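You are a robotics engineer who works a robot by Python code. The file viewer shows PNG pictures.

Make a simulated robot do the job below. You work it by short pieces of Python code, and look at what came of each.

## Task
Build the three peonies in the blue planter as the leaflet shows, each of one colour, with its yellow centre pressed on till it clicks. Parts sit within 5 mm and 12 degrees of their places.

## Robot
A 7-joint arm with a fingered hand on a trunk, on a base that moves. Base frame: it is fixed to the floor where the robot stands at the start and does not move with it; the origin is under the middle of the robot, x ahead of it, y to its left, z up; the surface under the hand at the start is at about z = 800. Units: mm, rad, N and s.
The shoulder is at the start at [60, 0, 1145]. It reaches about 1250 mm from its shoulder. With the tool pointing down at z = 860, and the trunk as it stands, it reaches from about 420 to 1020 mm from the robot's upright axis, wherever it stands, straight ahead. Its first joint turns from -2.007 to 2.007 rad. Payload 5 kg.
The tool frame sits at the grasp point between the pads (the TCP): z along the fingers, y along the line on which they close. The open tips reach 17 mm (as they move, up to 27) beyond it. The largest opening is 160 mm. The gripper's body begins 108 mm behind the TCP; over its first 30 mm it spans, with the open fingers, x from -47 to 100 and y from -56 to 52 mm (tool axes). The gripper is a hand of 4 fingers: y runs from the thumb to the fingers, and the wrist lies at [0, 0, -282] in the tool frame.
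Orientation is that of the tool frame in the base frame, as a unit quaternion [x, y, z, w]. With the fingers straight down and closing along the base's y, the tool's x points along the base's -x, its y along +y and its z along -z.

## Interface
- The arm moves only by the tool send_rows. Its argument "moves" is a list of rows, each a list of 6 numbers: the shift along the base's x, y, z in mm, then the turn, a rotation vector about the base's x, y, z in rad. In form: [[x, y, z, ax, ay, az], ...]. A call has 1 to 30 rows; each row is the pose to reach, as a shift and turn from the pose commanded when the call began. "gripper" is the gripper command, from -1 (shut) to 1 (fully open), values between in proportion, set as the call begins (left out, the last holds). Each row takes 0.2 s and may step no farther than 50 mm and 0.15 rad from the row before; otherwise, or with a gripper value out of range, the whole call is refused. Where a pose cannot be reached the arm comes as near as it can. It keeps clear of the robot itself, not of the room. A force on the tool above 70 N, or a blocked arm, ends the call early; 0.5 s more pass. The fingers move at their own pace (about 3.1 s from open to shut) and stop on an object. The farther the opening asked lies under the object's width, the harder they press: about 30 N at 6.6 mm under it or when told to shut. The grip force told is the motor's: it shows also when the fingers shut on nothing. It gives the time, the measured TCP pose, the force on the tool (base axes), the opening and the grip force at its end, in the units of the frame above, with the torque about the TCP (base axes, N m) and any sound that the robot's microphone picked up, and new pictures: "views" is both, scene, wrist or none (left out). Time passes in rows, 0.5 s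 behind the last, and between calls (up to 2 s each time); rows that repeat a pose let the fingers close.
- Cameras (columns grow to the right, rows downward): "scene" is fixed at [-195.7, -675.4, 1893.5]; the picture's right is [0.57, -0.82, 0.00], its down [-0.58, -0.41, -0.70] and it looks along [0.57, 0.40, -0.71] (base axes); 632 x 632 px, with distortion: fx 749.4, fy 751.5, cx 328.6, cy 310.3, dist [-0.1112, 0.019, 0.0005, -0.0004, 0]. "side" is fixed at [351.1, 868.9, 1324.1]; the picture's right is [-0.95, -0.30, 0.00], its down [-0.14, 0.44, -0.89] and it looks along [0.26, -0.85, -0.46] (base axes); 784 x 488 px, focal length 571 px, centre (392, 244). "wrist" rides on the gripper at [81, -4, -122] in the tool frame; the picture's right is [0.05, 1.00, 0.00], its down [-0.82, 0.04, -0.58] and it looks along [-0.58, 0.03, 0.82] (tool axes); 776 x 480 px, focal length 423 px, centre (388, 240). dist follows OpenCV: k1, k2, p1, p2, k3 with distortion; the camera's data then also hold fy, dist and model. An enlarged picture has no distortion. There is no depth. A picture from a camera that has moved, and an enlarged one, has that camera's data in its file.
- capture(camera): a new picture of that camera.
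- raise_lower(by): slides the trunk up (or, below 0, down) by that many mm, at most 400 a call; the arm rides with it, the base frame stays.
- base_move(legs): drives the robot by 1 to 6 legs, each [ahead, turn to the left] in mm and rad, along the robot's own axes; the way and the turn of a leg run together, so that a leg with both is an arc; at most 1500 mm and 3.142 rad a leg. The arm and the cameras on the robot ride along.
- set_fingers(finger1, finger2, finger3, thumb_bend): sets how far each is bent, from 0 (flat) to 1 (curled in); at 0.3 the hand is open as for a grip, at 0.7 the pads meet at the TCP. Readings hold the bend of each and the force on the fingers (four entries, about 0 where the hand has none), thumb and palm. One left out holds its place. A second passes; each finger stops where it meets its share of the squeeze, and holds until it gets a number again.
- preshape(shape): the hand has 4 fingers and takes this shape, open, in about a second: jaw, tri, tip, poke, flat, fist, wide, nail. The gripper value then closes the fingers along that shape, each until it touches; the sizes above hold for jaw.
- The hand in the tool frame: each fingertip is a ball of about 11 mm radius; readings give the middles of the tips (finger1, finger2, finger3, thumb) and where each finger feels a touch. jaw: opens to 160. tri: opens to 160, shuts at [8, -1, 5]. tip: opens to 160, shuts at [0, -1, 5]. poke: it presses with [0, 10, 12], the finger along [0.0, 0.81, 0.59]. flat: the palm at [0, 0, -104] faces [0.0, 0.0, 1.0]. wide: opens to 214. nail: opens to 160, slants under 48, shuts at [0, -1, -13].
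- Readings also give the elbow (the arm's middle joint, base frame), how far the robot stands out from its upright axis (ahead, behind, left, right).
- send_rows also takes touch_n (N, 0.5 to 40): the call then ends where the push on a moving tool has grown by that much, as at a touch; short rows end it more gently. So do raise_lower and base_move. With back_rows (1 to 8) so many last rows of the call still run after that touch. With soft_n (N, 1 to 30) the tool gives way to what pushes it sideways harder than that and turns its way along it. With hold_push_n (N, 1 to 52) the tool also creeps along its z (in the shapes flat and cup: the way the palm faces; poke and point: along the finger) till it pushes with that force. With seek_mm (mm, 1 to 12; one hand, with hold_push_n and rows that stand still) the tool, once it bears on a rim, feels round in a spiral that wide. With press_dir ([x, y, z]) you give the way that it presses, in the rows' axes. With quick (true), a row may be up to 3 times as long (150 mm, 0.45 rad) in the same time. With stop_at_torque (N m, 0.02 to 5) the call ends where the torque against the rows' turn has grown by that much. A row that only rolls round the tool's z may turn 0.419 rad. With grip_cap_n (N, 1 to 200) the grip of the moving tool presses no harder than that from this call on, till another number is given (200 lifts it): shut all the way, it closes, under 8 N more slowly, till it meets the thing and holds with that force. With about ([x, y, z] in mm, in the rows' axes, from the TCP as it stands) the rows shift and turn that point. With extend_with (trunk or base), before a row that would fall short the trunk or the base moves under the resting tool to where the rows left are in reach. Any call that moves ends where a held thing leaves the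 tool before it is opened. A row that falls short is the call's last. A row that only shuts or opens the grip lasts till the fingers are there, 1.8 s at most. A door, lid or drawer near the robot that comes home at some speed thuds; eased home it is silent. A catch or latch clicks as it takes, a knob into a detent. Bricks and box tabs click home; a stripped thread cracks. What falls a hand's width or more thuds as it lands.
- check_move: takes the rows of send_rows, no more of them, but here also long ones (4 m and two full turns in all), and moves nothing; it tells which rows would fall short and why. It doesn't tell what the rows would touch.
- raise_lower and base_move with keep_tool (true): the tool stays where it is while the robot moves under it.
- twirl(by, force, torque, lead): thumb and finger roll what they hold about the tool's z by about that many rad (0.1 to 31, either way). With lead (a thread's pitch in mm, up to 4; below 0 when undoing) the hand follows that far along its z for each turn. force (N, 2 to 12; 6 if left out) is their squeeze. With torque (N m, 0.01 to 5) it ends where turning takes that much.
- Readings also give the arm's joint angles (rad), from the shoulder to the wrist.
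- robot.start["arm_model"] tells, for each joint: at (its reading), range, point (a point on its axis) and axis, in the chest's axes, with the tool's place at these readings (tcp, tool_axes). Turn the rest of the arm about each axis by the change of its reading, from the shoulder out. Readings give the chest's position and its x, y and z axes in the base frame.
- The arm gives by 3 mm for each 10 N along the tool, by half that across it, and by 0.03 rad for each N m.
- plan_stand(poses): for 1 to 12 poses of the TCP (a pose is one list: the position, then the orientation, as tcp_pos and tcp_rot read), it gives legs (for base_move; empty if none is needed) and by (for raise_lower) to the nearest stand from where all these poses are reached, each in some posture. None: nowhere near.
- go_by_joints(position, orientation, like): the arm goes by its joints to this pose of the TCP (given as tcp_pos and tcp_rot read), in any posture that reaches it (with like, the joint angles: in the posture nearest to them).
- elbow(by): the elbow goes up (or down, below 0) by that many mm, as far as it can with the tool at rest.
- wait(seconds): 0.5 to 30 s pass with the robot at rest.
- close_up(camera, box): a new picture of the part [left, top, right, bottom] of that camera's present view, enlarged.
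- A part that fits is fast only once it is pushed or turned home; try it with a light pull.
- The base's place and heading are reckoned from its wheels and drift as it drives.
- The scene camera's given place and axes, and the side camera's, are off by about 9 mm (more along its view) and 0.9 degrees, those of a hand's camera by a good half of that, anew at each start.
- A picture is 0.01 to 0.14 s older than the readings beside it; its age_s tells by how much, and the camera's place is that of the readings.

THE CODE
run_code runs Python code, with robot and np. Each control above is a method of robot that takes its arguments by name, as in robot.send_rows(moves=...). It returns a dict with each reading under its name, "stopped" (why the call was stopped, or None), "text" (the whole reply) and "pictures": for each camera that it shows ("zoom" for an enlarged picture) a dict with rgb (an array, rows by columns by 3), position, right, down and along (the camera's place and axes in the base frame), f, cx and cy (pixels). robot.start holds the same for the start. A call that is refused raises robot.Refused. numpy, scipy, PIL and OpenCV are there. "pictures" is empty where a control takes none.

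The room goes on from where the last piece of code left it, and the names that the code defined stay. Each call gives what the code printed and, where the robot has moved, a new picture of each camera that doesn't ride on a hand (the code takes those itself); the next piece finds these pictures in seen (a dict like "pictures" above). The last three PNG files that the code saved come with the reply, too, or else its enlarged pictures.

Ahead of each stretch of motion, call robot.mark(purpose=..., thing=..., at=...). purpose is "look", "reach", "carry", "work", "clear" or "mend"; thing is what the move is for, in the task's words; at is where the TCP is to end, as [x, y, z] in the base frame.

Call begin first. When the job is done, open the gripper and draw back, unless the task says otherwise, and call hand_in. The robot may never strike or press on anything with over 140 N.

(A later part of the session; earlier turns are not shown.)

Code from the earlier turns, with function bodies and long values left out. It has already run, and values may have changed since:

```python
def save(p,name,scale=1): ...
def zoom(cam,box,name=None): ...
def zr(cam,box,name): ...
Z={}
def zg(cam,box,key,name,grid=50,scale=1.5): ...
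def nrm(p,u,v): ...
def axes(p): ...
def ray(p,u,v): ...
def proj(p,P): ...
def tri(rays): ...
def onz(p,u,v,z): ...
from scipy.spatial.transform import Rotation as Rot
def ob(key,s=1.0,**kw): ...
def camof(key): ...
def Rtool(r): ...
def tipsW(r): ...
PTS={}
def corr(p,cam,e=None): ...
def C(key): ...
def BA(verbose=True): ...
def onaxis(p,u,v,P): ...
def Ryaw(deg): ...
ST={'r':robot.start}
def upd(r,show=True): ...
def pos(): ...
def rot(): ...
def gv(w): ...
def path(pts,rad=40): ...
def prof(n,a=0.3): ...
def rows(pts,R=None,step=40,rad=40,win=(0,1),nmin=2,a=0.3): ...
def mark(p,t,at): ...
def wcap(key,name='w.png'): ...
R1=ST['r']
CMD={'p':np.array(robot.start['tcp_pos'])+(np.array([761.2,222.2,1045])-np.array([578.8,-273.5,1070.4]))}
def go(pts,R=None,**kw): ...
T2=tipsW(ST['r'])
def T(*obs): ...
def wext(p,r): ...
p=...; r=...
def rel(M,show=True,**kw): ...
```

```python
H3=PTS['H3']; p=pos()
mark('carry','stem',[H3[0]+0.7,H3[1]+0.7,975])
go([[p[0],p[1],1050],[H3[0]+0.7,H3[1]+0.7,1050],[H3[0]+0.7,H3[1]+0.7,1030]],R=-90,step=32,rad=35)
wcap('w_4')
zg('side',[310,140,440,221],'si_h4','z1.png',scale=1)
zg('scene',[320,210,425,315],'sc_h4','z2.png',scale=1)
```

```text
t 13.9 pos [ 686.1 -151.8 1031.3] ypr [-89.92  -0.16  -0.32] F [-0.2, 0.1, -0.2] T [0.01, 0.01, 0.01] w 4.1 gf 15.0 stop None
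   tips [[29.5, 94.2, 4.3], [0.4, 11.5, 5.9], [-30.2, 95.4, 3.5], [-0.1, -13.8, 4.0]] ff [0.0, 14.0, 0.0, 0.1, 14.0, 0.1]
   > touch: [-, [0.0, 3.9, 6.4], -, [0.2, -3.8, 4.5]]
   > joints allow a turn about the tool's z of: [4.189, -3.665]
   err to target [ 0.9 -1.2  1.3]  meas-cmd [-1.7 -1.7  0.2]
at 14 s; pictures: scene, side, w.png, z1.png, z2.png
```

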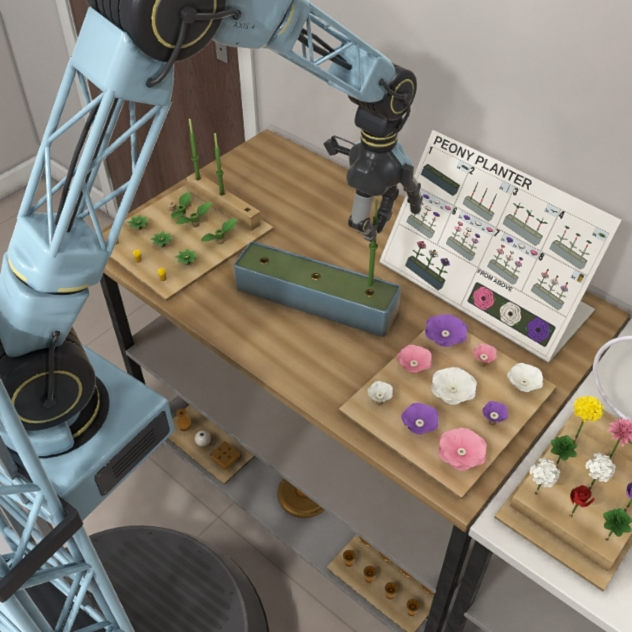

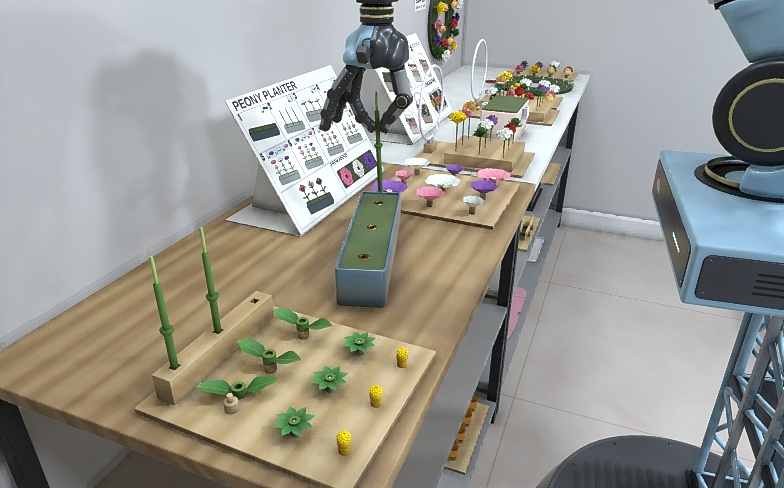

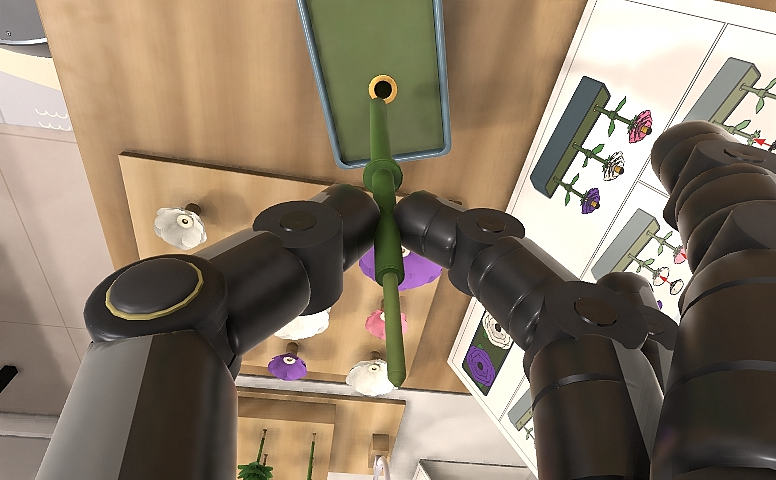

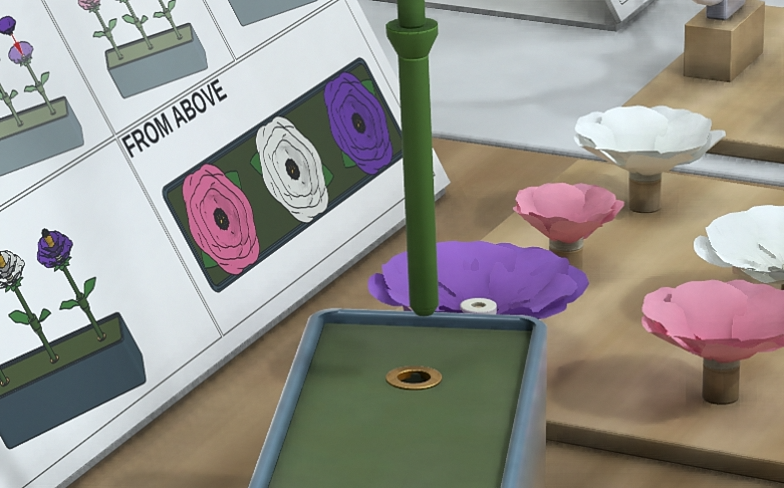

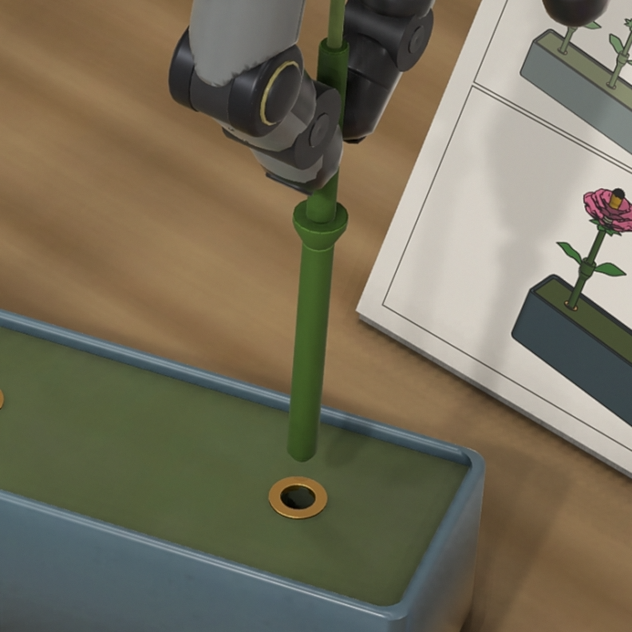

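```python
b=T(('si_h4',424,306),('sc_h4',302.5,450)); c=T(('si_h4',411.5,27),('sc_h4',320.5,216)); h=T(('si_h4',414,377),('sc_h4',298,497.5))
print(b,c,h,PTS['H3']); print('tilt',np.degrees((c[0]-b[0])[:2]/(c[0]-b[0])[2]))
zg('wrist',[320,60,450,140],'w_4a','z1.png',scale=1)
zg('wrist',[330,330,460,410],'w_4b','z2.png',scale=1)
print(proj(C('w_4a'),np.array([PTS['H3'],b[0],c[0]])))
print(wext(Z['w_4'],ST['r']))
```

```text
(array([ 681.5, -154. ,  894.5]), array([0.09, 0.09])) (array([ 685., -153.,  991.]), array([0.13, 0.13])) (array([ 684.5, -151.7,  869.2]), array([0.06, 0.06])) [ 684.47519798 -151.30967816  869.05268788]
tilt [2.07808527 0.59373865]
[[370.63861025 170.05332737]
 [338.74829296 267.06885659]
 [367.4134916  691.44535447]]
(array([  82. ,   -3.5, -122.5]), array([[ 0.0532,  0.9986,  0.0001],
       [-0.815 ,  0.0435, -0.5778],
       [-0.577 ,  0.0306,  0.8162]]))
at 14 s; pictures: z1.png, z2.png
```

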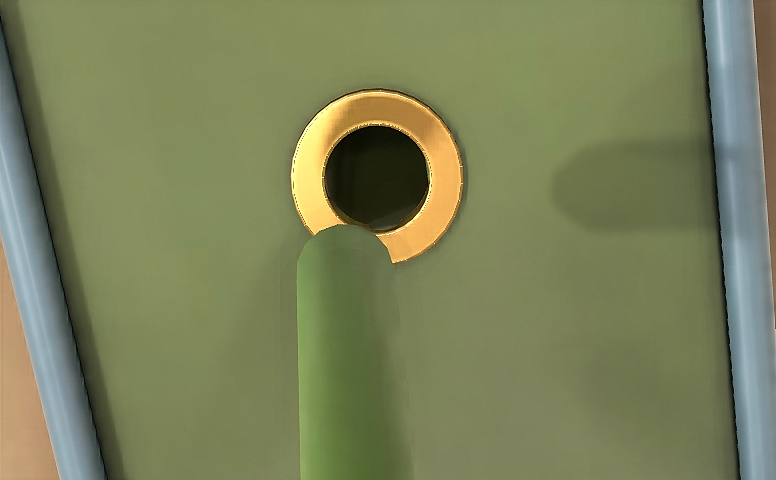

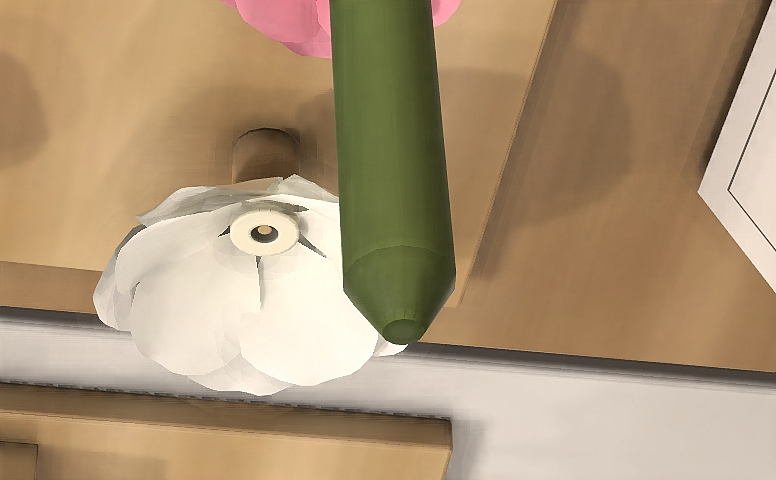

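```python
ob('w_4a',H3=(377.5,177)); ob('w_4b',WM=(264,232.5)); ob('si_h4',H3=(414,377)); ob('sc_h4',H3=(298,497.5))
def ins(dxy,rv,depth,first=16,stepz=5,**kw):
    M=[]
    n=3
    for i in range(1,n+1): M.append([dxy[0]*i/n,dxy[1]*i/n,-first*i/n,*(np.array(rv)*i/n)])
    z=first
    while z<depth:
        z=min(depth,z+stepz); M.append([dxy[0],dxy[1],-z,*rv])
    return rel(M,**kw)
p0=pos()
ins([-1.9,0.9],np.radians([0.6,-2.1,0]),85,touch_n=5)
print(pos()-p0)
wcap('w_5')
zg('side',[310,130,440,211],'si_h5','z1.png',scale=1)
zg('scene',[320,210,425,315],'sc_h5','z2.png',scale=1)
```

```text
t 17.6 pos [ 685.  -150.2  959.9] ypr [-89.99  -2.19   0.41] F [0.4, 0.0, 1.9] T [-0.05, 0.01, -0.02] w 5.0 gf 14.9 stop stopped in row 16: the force on the tool changed by as much as was asked; the commanded pose now lies on the row's line, as far along as the tool got
   tips [[29.5, 94.2, 4.3], [0.4, 11.5, 5.9], [-30.2, 95.4, 3.5], [-0.2, -14.5, 3.7]] ff [0.1, 15.1, 0.1, 0.1, 15.1, 0.0]
   > touch: [-, [-0.3, 4.7, 5.0], -, [-0.8, -3.6, 3.9]]
   > joints allow a turn about the tool's z of: [4.189, -3.665]
   > stopped in row 16: the force on the tool changed by as much as was asked; the commanded pose now lies on the row's line, as far along as the tool got
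   meas-cmd [-0.9 -1.  13.8]
[ -1.1   1.6 -71.4]
at 18 s; pictures: scene, side, w.png, z1.png, z2.png
```

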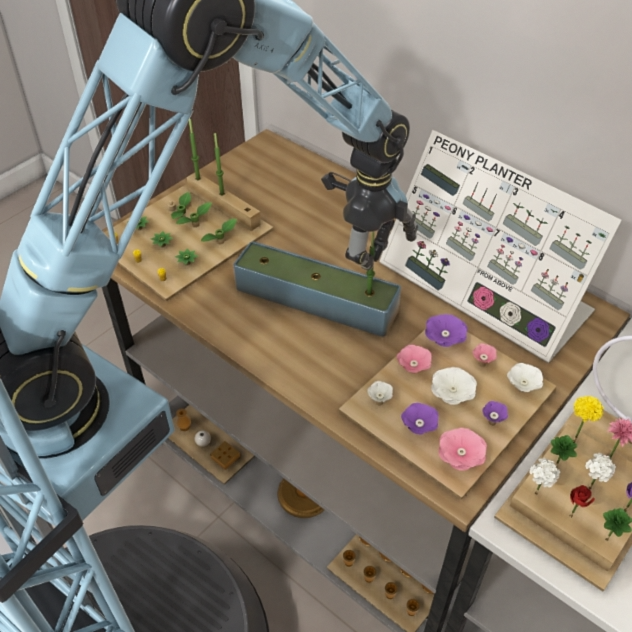

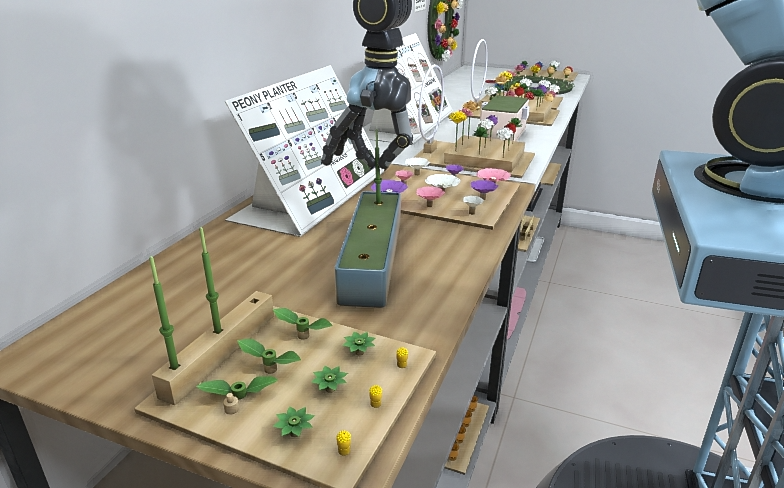

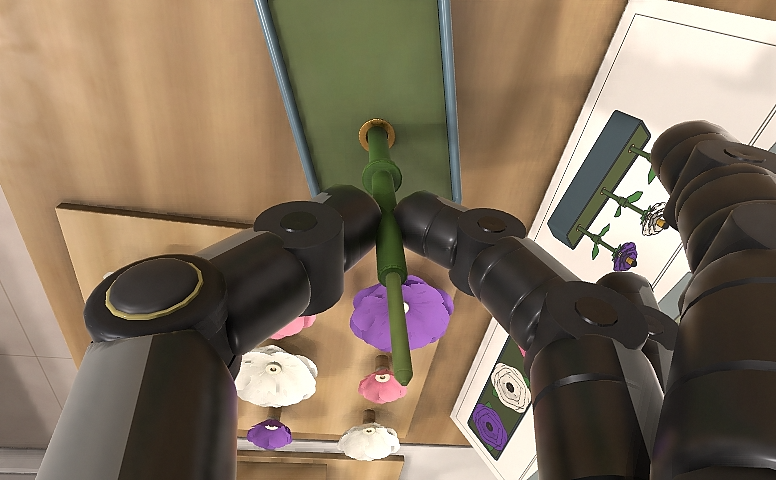

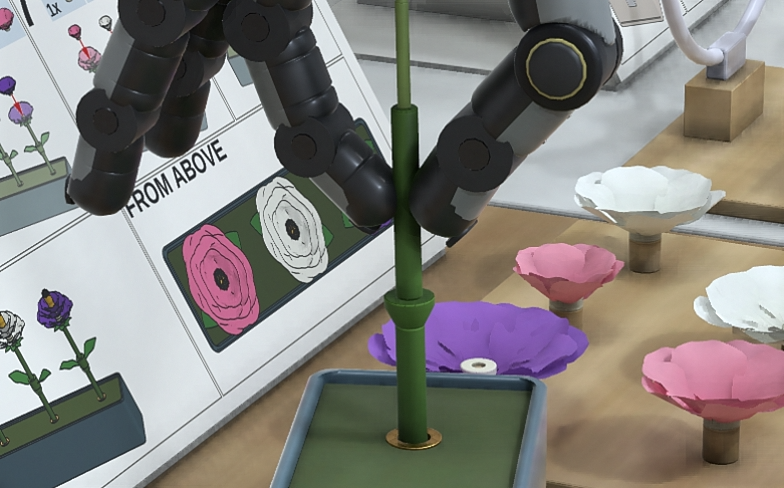

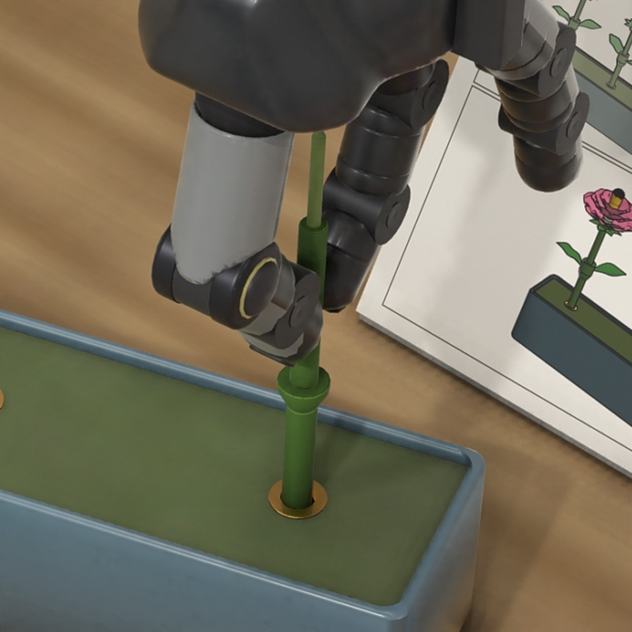

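```python
print(T(('si_h5',409.5,297),('sc_h5',304,380)),T(('si_h5',404.5,107),('sc_h5',313.5,225)))
p0=pos(); mark('work','stem',p0-[0,0,3])
rel([[0,0,-1],[0,0,-2],[0,0,-3],[0,0,-4],[0,0,-5]],touch_n=10)
zg('side',[310,130,440,211],'si_h6','z1.png',scale=1)
zg('scene',[320,210,425,315],'sc_h6','z2.png',scale=1)
```

```text
(array([ 685.4, -150.5,  920.1]), array([0.1, 0.1])) (array([ 686.3, -150. ,  985. ]), array([0.28, 0.28]))
t 19.4 pos [ 684.2 -150.9  959.7] ypr [-89.99  -2.35   0.41] F [-0.1, 0.4, 3.7] T [0.02, -0.03, 0.03] w 4.7 gf 15.5 stop stopped in row 5: the force on the tool changed by as much as was asked; the commanded pose now lies on the row's line, as far along as the tool got
   tips [[29.5, 94.2, 4.3], [0.4, 11.5, 5.9], [-30.2, 95.4, 3.5], [0.0, -12.9, 3.0]] ff [0.0, 15.5, 0.0, 0.0, 15.6, 0.0]
   > touch: [-, [-0.3, 4.5, 5.4], -, [0.5, -3.7, 4.0]]
   > joints allow a turn about the tool's z of: [4.189, -3.665]
   > stopped in row 5: the force on the tool changed by as much as was asked; the commanded pose now lies on the row's line, as far along as the tool got
   meas-cmd [-1.7 -1.7 18.6]
at 19 s; pictures: scene, side, z1.png, z2.png
```

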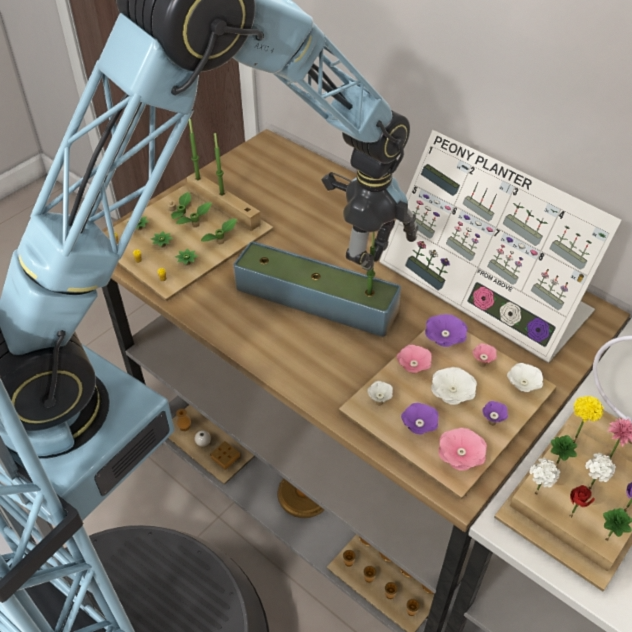

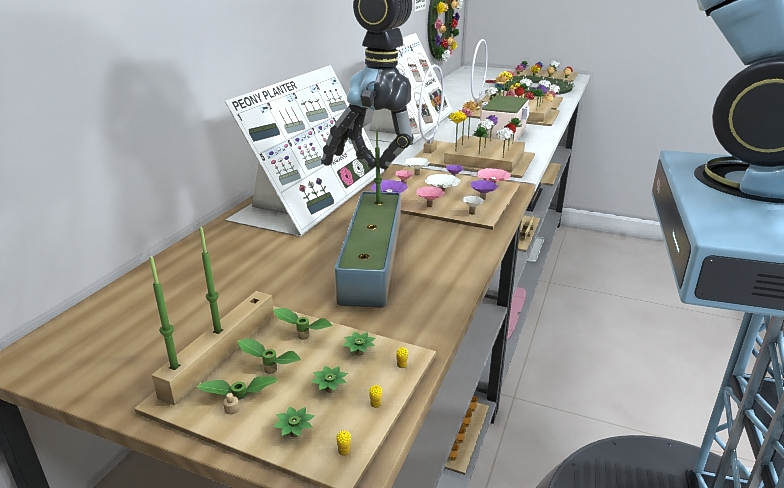

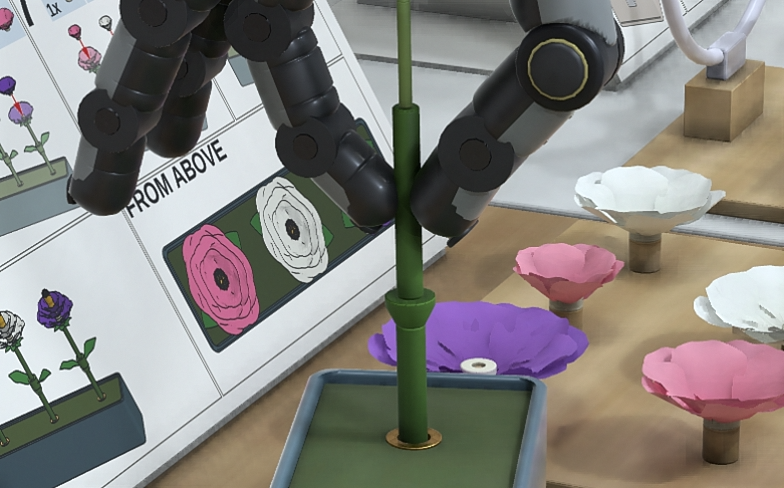

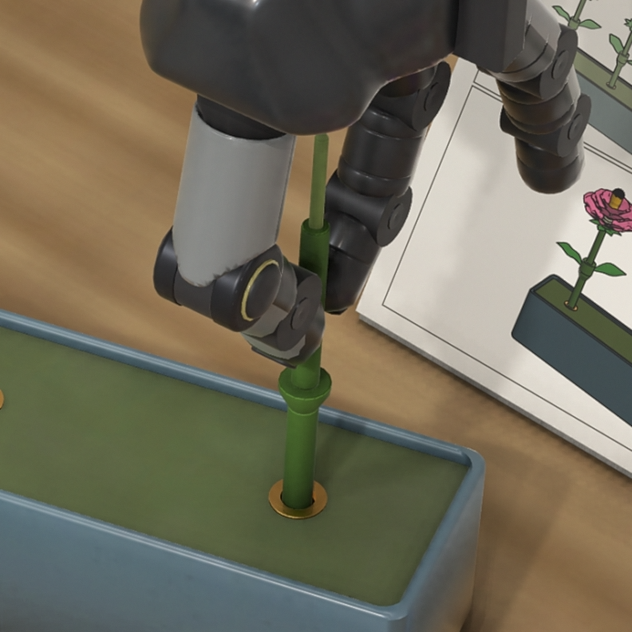

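```python
EST={'p':np.array([684.5,-150.5,959.8])}
def mpos(): return np.array(ST['r']['tcp_pos'],float)
def pos(): return EST['p'].copy()
def send(M,show=True,**kw):
    if 'w' in kw:
        w=kw.pop('w')
        if w is not None: kw['gripper']=gv(w)
    M=[[float(x) for x in list(m)+[0]*(6-len(m))] for m in M]
    r=upd(robot.send_rows(moves=M,**kw),show)
    d=np.array(M[-1][:3]); pred=EST['p']+d; m=mpos()
    k=np.full(3,0.35 if np.linalg.norm(d)<120 else 0.6)
    if r['stopped'] or 'hold_push_n' in kw: k[2]=1
    k[np.abs(m-pred)>2.5]=1
    EST['p']=pred+k*(m-pred)
    if show: print('   est',EST['p'].round(1),'meas-pred',(m-pred).round(1))
    return r
rel=send
def go(pts,R=None,step=40,rad=40,win=(0,1),nmin=2,a=0.3,hold=0,pre=0,**kw):
    if R is not None and not isinstance(R,Rot): R=Ryaw(R)
    M=rows(pts,R,step,rad,win,nmin,a); M=[[0]*6]*pre+M+[M[-1]]*hold
    return send(M,**kw)
BA(False)
S2=PTS['S2t']; p=pos()
mark('clear','stem',[p[0],p[1],1060])
go([[p[0],p[1],1058]],R=-90,pre=2,w=46,step=30)
g=np.array([S2[0]+0.5,S2[1]+0.3,950])
mark('reach','stem',g)
go([[p[0]+10,p[1]+60,1072],[g[0],g[1],1072],g],R=-90,step=40,rad=35)
wcap('w_6')
print(proj(C('w_6'),PTS['S2t']))
zg('side',[310,115,440,196],'si_h6','z1.png',scale=1)
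zg('scene',[325,200,430,305],'sc_h6','z2.png',scale=1)
```

```text
cost 26.124990407384303
scene [ -5.3   3.6 -13.3] [-0.92  0.1  -0.42] sd [2.9 2.6 2.6] [0.1  0.11 0.07]
side [ 2.7 -6.4 -0.9] [-0.04  0.52 -0.09] sd [1.5 1.3 1.6] [0.07 0.07 0.09]
wrist [-0.5  1.4  2.9] [ 0.21  0.27 -0.11] sd [0.6 0.6 0.7] [0.08 0.09 0.09]
  res sc_h th_0 [-8.1 -6. ]
  res sc_h1 th_1 [-2.2 -2.9]
  res sc_h1 f3_1 [0.7 2. ]
  res si_h f1_0 [0.3 3.8]
  res si_h f2_0 [2.3 1.1]
  res si_h1 th_1 [ 3.8 -1.2]
  res w_1a f2_1 [-4.1 -0.8]
  res w_1a th_1 [ 4.3 -2.7]
t 22.6 pos [ 685.  -149.8 1055.8] ypr [-90.16  -0.16  -0.  ] F [-0.1, -0.5, 0.5] T [0.0, -0.01, 0.01] w 47.0 gf 0.0 stop None
   tips [[29.6, 124.4, -14.0], [-0.2, 32.5, 5.7], [-30.0, 123.1, -13.0], [-0.2, -35.7, 3.6]] ff [0.0, 0.0, 0.0, 0.1, 0.1, 0.1]
   > joints allow a turn about the tool's z of: [4.189, -3.665]
   est [ 684.7 -150.3 1057.2] meas-pred [ 0.5  0.7 -2.2]
t 26.9 pos [774.1 307.5 948.7] ypr [-90.16   0.08  -0.24] F [-0.5, 0.3, 0.3] T [-0.02, 0.02, -0.04] w 47.0 gf 0.1 stop None
   tips [[29.6, 124.4, -14.0], [-0.2, 32.5, 5.7], [-30.0, 123.1, -13.0], [-0.2, -35.7, 3.6]] ff [0.1, 0.1, 0.0, 0.0, 0.1, 0.1]
   > joints allow a turn about the tool's z of: [3.142, -4.014]
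   est [773.9 307.3 949.2] meas-pred [ 0.5  0.4 -1.3]
[380.75913132 385.84423219]
at 27 s; pictures: scene, side, w.png, z1.png, z2.png
```

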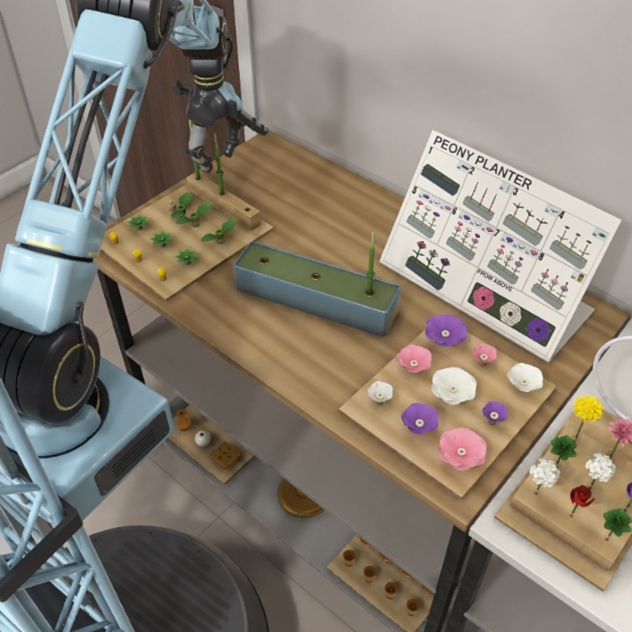

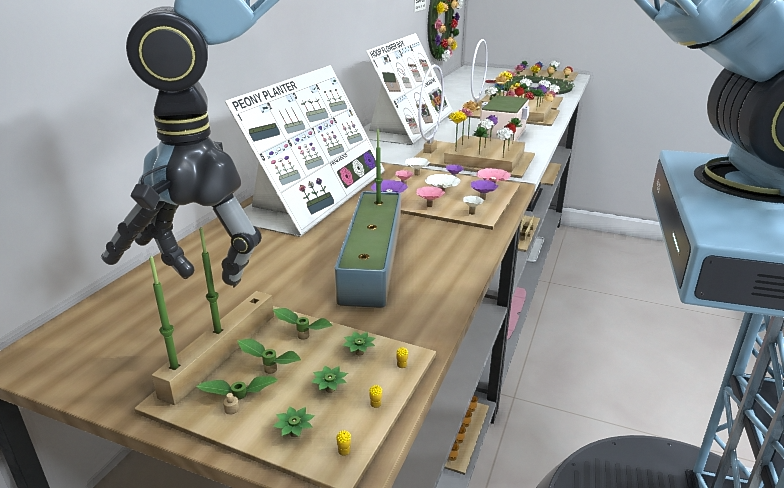

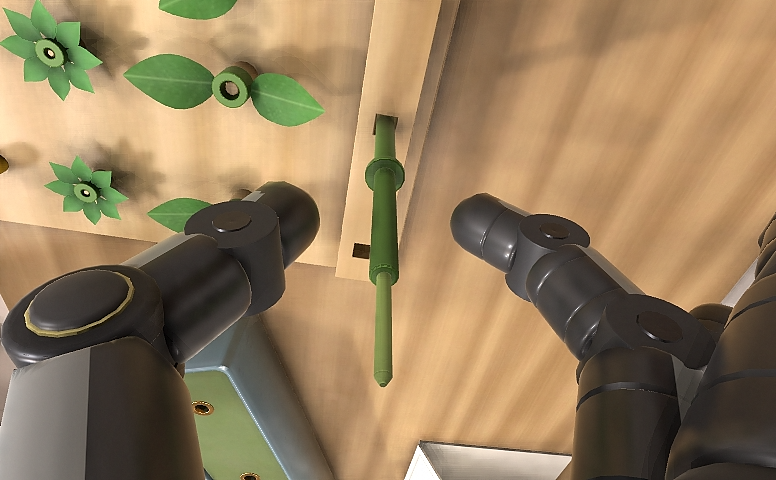

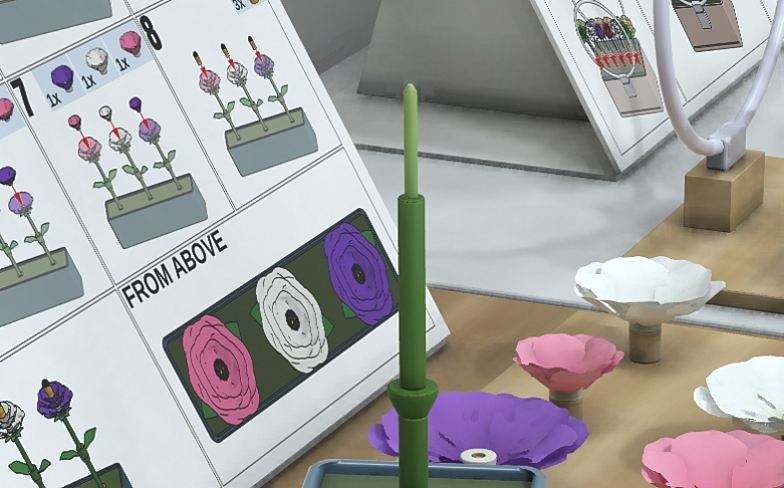

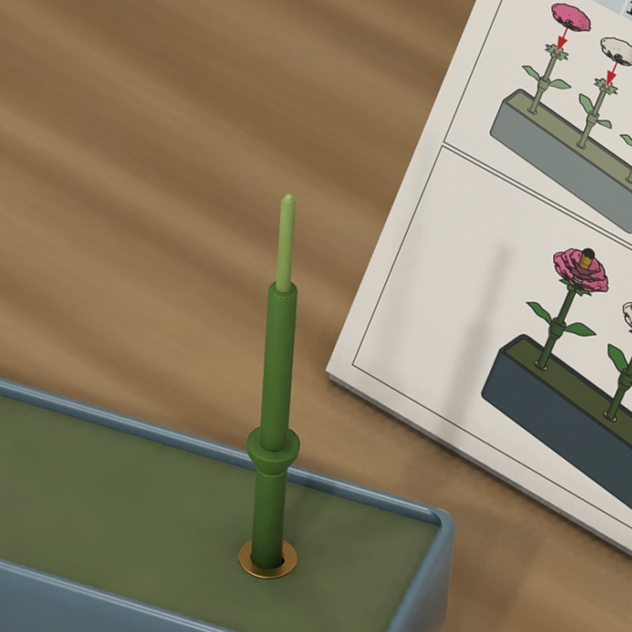

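```python
print(T(('si_h6',410,84),('sc_h6',288.5,195)))
def shut(n=5,cap=15,d=(0,0,0),**kw):
    M=[list(np.array(d)*min(1,(i+1)/2)) for i in range(n)]
    return send(M,w=0,grip_cap_n=cap,**kw)
shut(6,15)
H2=PTS['H2']; p=pos()
mark('carry','stem',[H2[0]+0.7,H2[1]+0.7,960])
Rst=Rot.from_euler('y',-2,degrees=True)*Ryaw(-90)
go([[p[0],p[1],1050],[H2[0]+0.5,H2[1]+0.5,1050],[H2[0]+0.5,H2[1]+0.5,1022]],R=Rst,step=32,rad=35,win=(0.3,0.9))
wcap('w_7')
def box(cam,P,w):
    p=C('si_pl' if cam=='side' else 'sc_pl'); s=robot.start['pictures'][cam]
    q=corr(s,cam); d=axes(q)@(np.array(P)-q['position']); x=d[:2]/d[2]
    if cam=='scene':
        r2=x@x; x=x*(1-0.1112*r2+0.019*r2*r2)
    u,v=s['cx']+s['f']*x[0],s['cy']+s.get('fy',s['f'])*x[1]
    H,W=s['rgb'].shape[:2]; h=w*H/W
    u=np.clip(u,w/2,W-w/2); v=np.clip(v,h/2,H-h/2)
    return [int(round(u-w/2)),int(round(v-h/2)),int(round(u+w/2)),int(round(v+h/2))]
def look2(P,key,ws=130,wc=105):
    zg('side',box('side',P,ws),'si_'+key,'z1.png',scale=1); zg('scene',box('scene',P,wc),'sc_'+key,'z2.png',scale=1)
look2([H2[0],H2[1],930],'7',ws=140)
```

```text
(array([ 684.6, -151.1, 1022.4]), array([0.12, 0.12]))
t 30.5 pos [774.3 307.4 948.9] ypr [-90.16   0.    -0.16] F [-0.7, -0.7, -0.8] T [0.0, -0.02, -0.01] w 7.4 gf 15.2 stop None
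   tips [[29.9, 99.9, 3.5], [-0.7, 8.8, 4.6], [-30.2, 98.8, 3.4], [-0.8, -16.6, 3.8]] ff [0.0, 12.4, 0.0, 0.0, 12.0, 0.0]
   > mean force: [0.12, -0.09, -0.14]
   > touch: [-, [0.6, 1.1, 5.1], -, [0.0, -6.5, 3.0]]
   > joints allow a turn about the tool's z of: [3.142, -4.014]
   est [774.  307.4 949.1] meas-pred [ 0.4  0.1 -0.3]
t 35.1 pos [ 661.6  -38.6 1023.5] ypr [-90.    -1.54  -0.08] F [0.1, -0.8, -0.9] T [0.0, 0.02, 0.02] w 6.4 gf 15.0 stop None
   tips [[29.9, 99.9, 3.5], [-0.2, 10.0, 6.0], [-30.5, 94.7, 4.6], [0.0, -15.2, 2.6]] ff [0.0, 12.1, 0.0, 0.1, 12.1, 0.1]
   > touch: [-, [0.8, 1.9, 4.6], -, [0.2, -6.0, 3.5]]
   > joints allow a turn about the tool's z of: [4.014, -3.84]
   est [ 661.5  -38.8 1022.9] meas-pred [0.3 0.5 1.5]
at 35 s; pictures: scene, side, w.png, z1.png, z2.png
```

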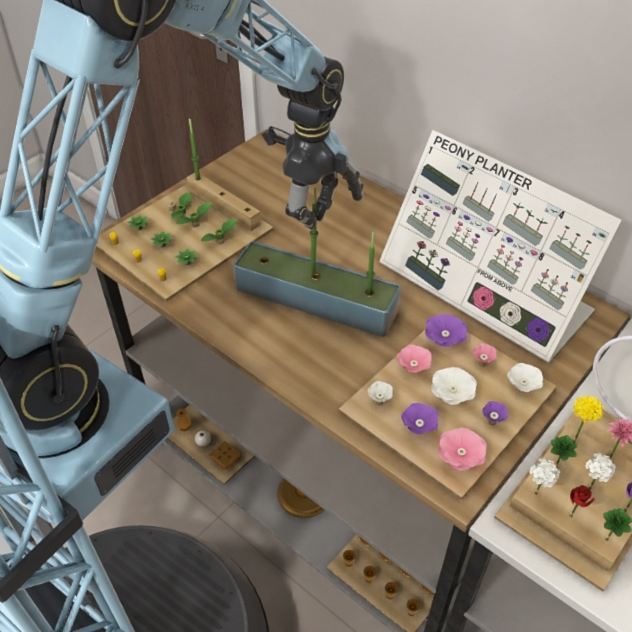

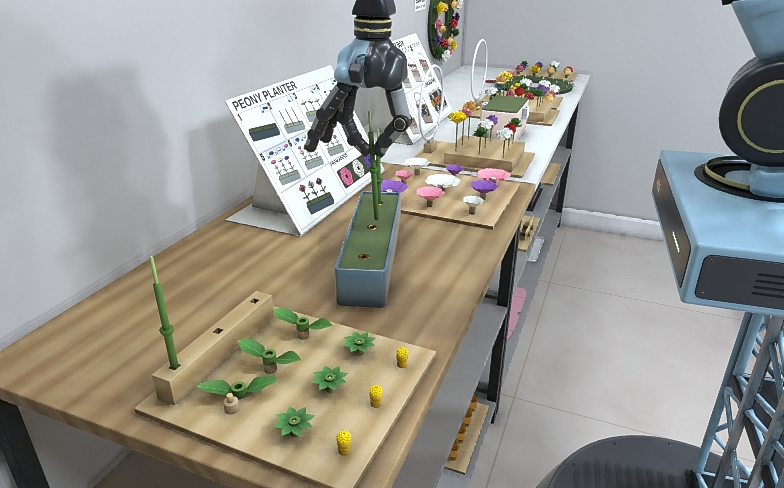

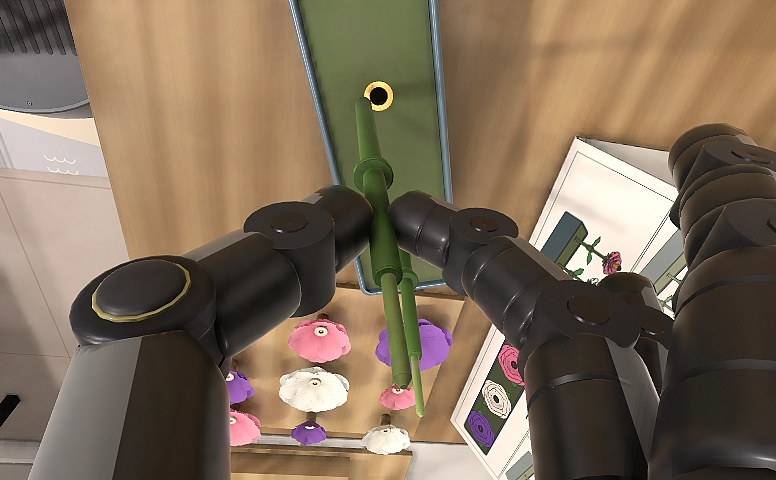

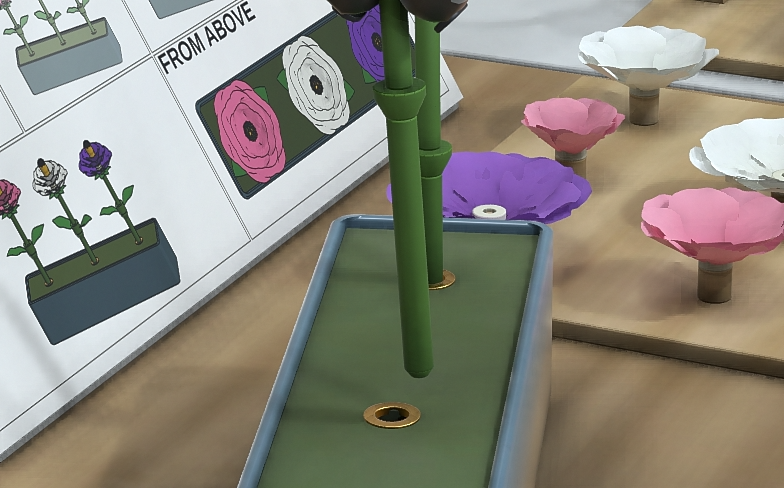

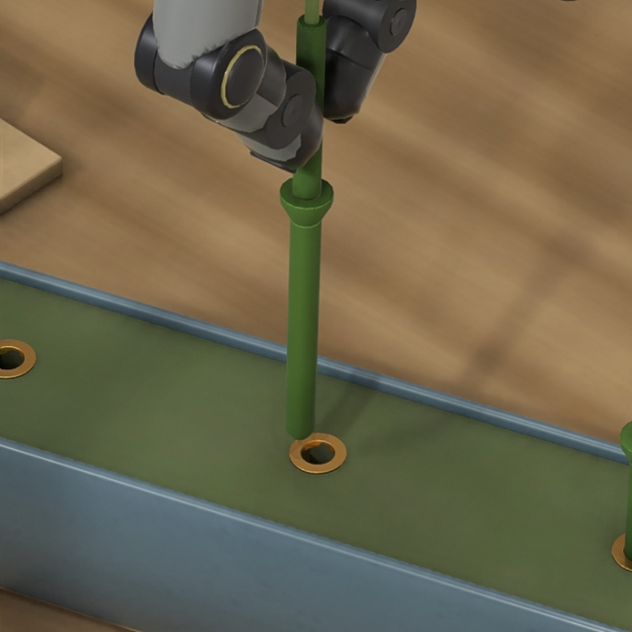

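```python
def stemfix(key,b,c,h):
    B=T(('si_'+key,*b[0]),('sc_'+key,*b[1])); Cc=T(('si_'+key,*c[0]),('sc_'+key,*c[1])); Hh=T(('si_'+key,*h[0]),('sc_'+key,*h[1]))
    print(B,Cc,Hh); d=Cc[0]-B[0]; t=d[:2]/d[2]
    at=Cc[0][:2]+t*(pos()[2]-Cc[0][2]); dxy=Hh[0][:2]-at; rv=np.array([t[1],-t[0],0])
    print('tilt',np.degrees(t),'dxy',dxy,'gap',B[0][2]-Hh[0][2]); return dxy,rv
dxy,rv=stemfix('7',((418.5,368),(301,429)),((399.5,86),(306.5,194)),((392,414.5),(318,453.5)))
```

```text
(array([651.4, -39.9, 887.3]), array([0.06, 0.06])) (array([656.7, -39.4, 984.3]), array([0.39, 0.39])) (array([660.8, -39.8, 868.9]), array([0.1, 0.1]))
tilt [3.13059414 0.29533907] dxy [ 1.99092784 -0.59896907] gap 18.399999999999977
at 35 s; pictures: none, as the robot has not moved
```

```python
p0=pos()
ins(dxy,rv,76,first=10,touch_n=7)
print(pos()-p0)
wcap('w_8')
look2([H2[0],H2[1],930],'8',ws=140)
```

```text
t 38.8 pos [661.8 -39.3 958.7] ypr [-89.9   -4.78   0.57] F [-0.8, -0.1, 2.2] T [-0.04, -0.02, 0.03] w 6.8 gf 14.5 stop stopped in row 16: the force on the tool changed by as much as was asked; the commanded pose now lies on the row's line, as far along as the tool got
   tips [[29.9, 99.9, 3.5], [-0.2, 10.0, 6.0], [-30.5, 94.7, 4.6], [0.0, -15.2, 2.6]] ff [0.0, 13.2, 0.0, 0.1, 13.2, 0.0]
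   > touch: [-, [-0.2, 3.2, 4.8], -, [-0.3, -6.1, 3.9]]
   > joints allow a turn about the tool's z of: [4.014, -3.84]
   > stopped in row 16: the force on the tool changed by as much as was asked; the commanded pose now lies on the row's line, as far along as the tool got
   est [662.9 -39.4 958.7] meas-pred [-1.7  0.1 11.8]
[  1.39933213  -0.55992886 -64.2       ]
at 39 s; pictures: scene, side, w.png, z1.png, z2.png
```

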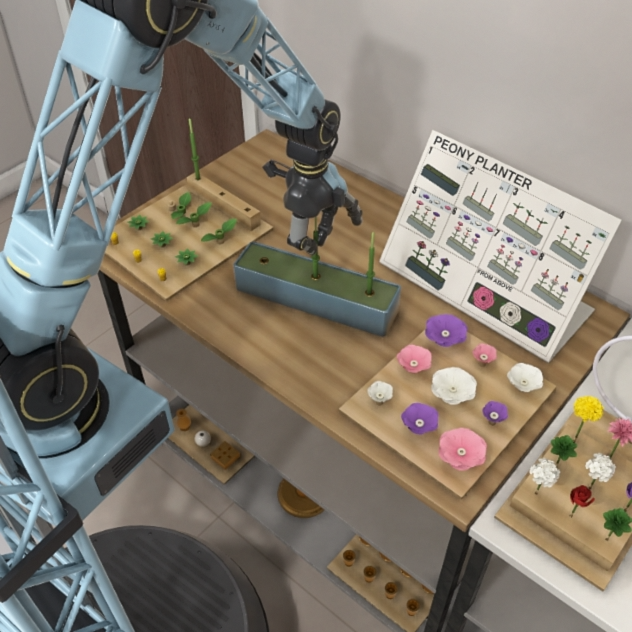

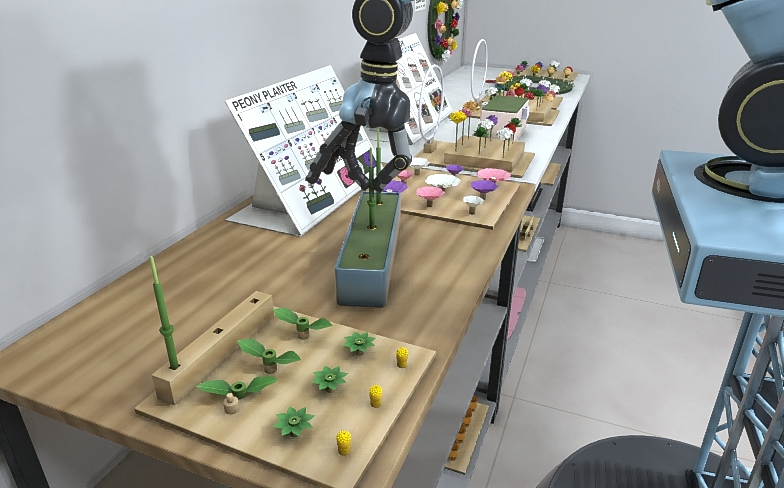

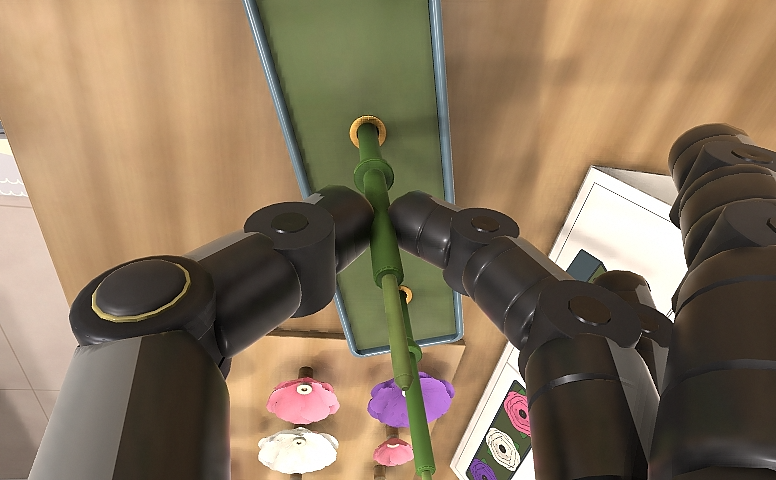

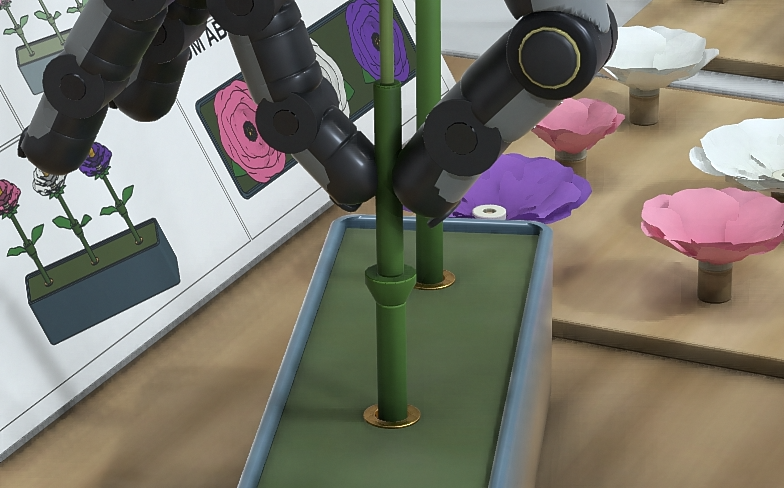

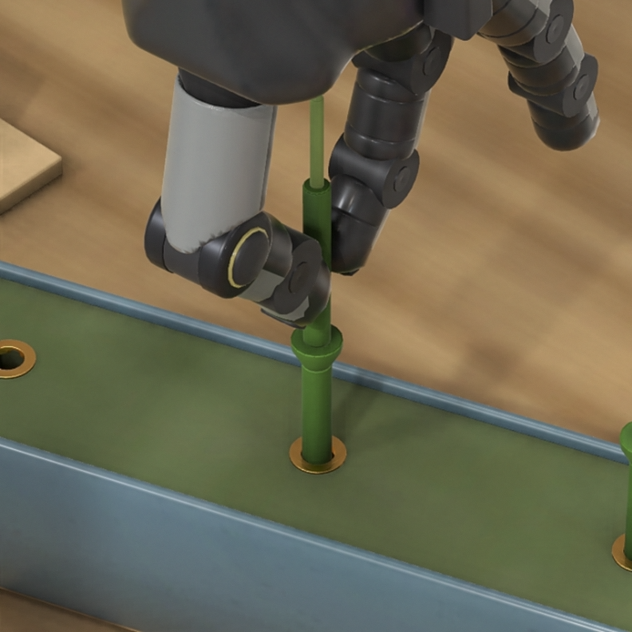

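```python
S1=PTS['S1t']; p=pos()
mark('clear','stem',[p[0],p[1],1060])
go([[p[0]-1,p[1],1058]],R=-90,pre=2,w=44,step=30)
g=np.array([S1[0]+0.5,S1[1]+0.3,950])
mark('reach','stem',g)
go([[p[0]+15,p[1]+60,1070],[g[0],g[1],1070],g],R=-90,step=40,rad=35)
wcap('w_9')
print(proj(C('w_9'),PTS['S1t']))
zg('wrist',[130,20,390,180],'w_9a','z1.png',scale=1)
```

```text
t 41.9 pos [ 661.9  -39.2 1058. ] ypr [-89.92  -0.16  -0.16] F [-0.9, 0.5, -0.2] T [0.0, -0.01, -0.01] w 44.7 gf 0.1 stop None
   tips [[30.3, 122.1, -11.9], [-0.6, 32.1, 6.5], [-29.5, 121.4, -11.2], [0.1, -35.2, 4.4]] ff [0.1, 0.0, 0.0, 0.1, 0.0, 0.1]
   > joints allow a turn about the tool's z of: [4.014, -3.84]
   est [ 661.9  -39.3 1058. ] meas-pred [0.  0.2 0. ]
t 46.2 pos [783.1 391.6 948.5] ypr [-89.92  -0.16  -0.16] F [0.5, -0.6, 0.7] T [0.0, 0.01, 0.0] w 44.7 gf 0.1 stop None
   tips [[30.3, 122.1, -11.9], [-0.6, 32.1, 6.5], [-29.7, 125.0, -15.2], [0.1, -35.2, 4.4]] ff [0.0, 0.0, 0.1, 0.0, 0.1, 0.0]
   > joints allow a turn about the tool's z of: [2.967, -4.014]
   est [783.6 391.3 949.1] meas-pred [-1.3  0.6 -1.5]
[387.19877592 385.41882907]
at 46 s; pictures: scene, side, w.png, z1.png
```

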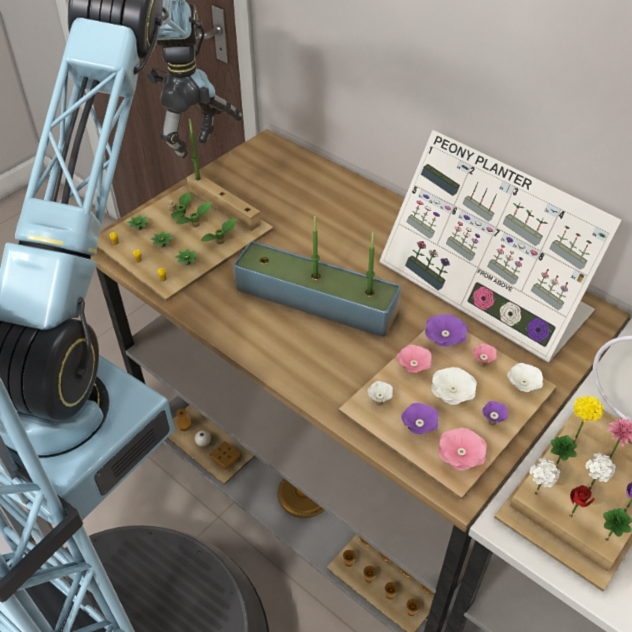

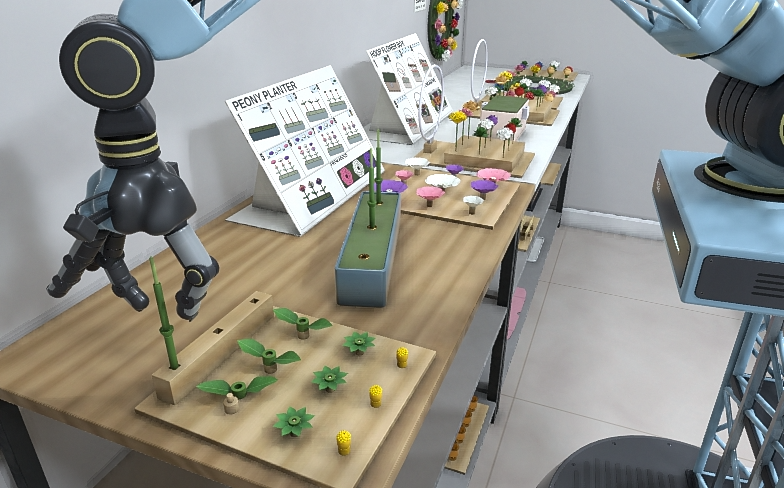

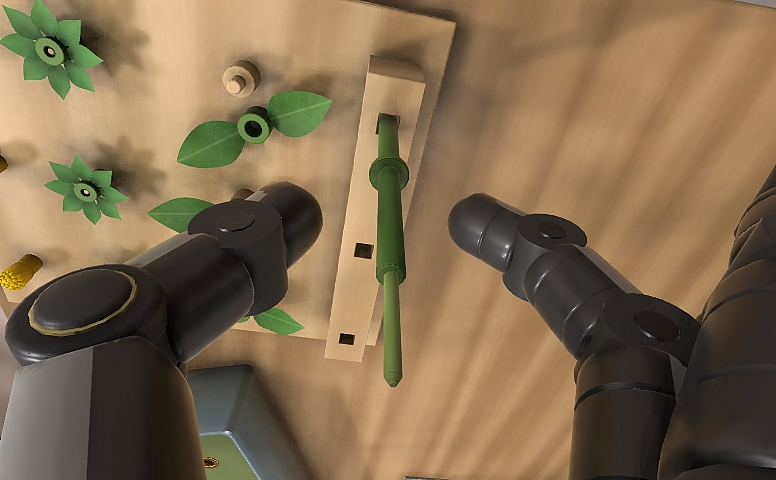

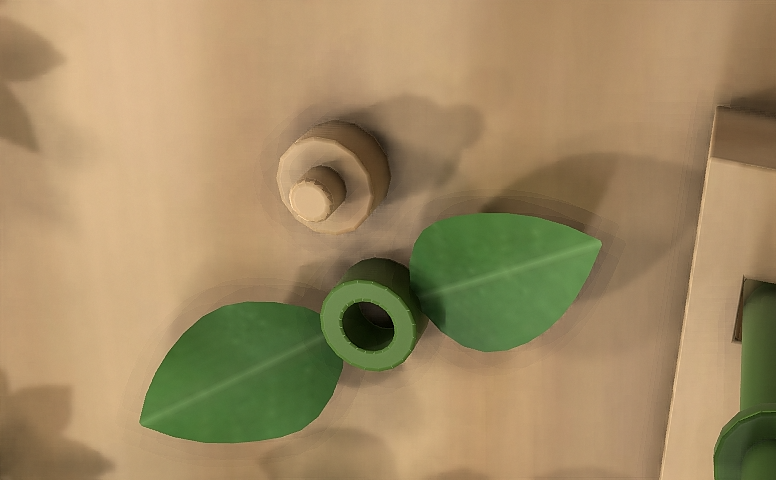

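```python
ob('w_9a',peg=(310,201),L1=(368.5,325.5),L1a=(602,242),L1b=(140,425))
shut(6,15,d=(1.2,-0.3,0))
H1=PTS['H1']; p=pos()
mark('carry','stem',[H1[0]+1,H1[1]+0.5,960])
Rst=Rot.from_euler('y',-4,degrees=True)*Ryaw(-90)
go([[p[0],p[1],1048],[H1[0]+1.2,H1[1]+0.3,1048],[H1[0]+1.2,H1[1]+0.3,1022]],R=Rst,step=32,rad=35,win=(0.3,0.9))
wcap('w_10')
look2([H1[0],H1[1],930],'10',ws=150)
```

```text
t 49.7 pos [784.2 391.9 948.1] ypr [-89.92  -0.16  -0.16] F [0.6, 0.6, -1.1] T [0.01, -0.03, 0.05] w 6.2 gf 14.5 stop None
   tips [[29.2, 98.9, 2.4], [-0.3, 9.6, 5.6], [-30.2, 95.6, 4.2], [-0.1, -17.2, 3.2]] ff [0.0, 13.5, 0.0, 0.0, 13.2, 0.0]
   > mean force: [0.11, -0.1, 0.09]
   > touch: [-, [1.6, 1.9, 5.6], -, [1.1, -6.8, 2.4]]
   > joints allow a turn about the tool's z of: [2.967, -4.014]
   est [784.6 391.3 948.8] meas-pred [-0.6  0.9 -1. ]
t 54.2 pos [ 639.7   72.1 1022.3] ypr [-89.83  -3.48   0.41] F [-0.5, -0.1, -0.1] T [-0.02, -0.03, 0.02] w 6.1 gf 14.2 stop None
   tips [[30.2, 95.7, 5.0], [-0.3, 9.6, 5.6], [-29.9, 94.5, 5.0], [-0.1, -17.2, 3.2]] ff [0.0, 13.2, 0.1, 0.0, 13.2, 0.1]
   > touch: [-, [0.6, 1.8, 5.1], -, [0.7, -6.3, 3.8]]
   > joints allow a turn about the tool's z of: [3.84, -4.014]
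   est [ 639.1   72.5 1022.2] meas-pred [ 1.4 -0.9  0.3]
at 54 s; pictures: scene, side, w.png, z1.png, z2.png
```

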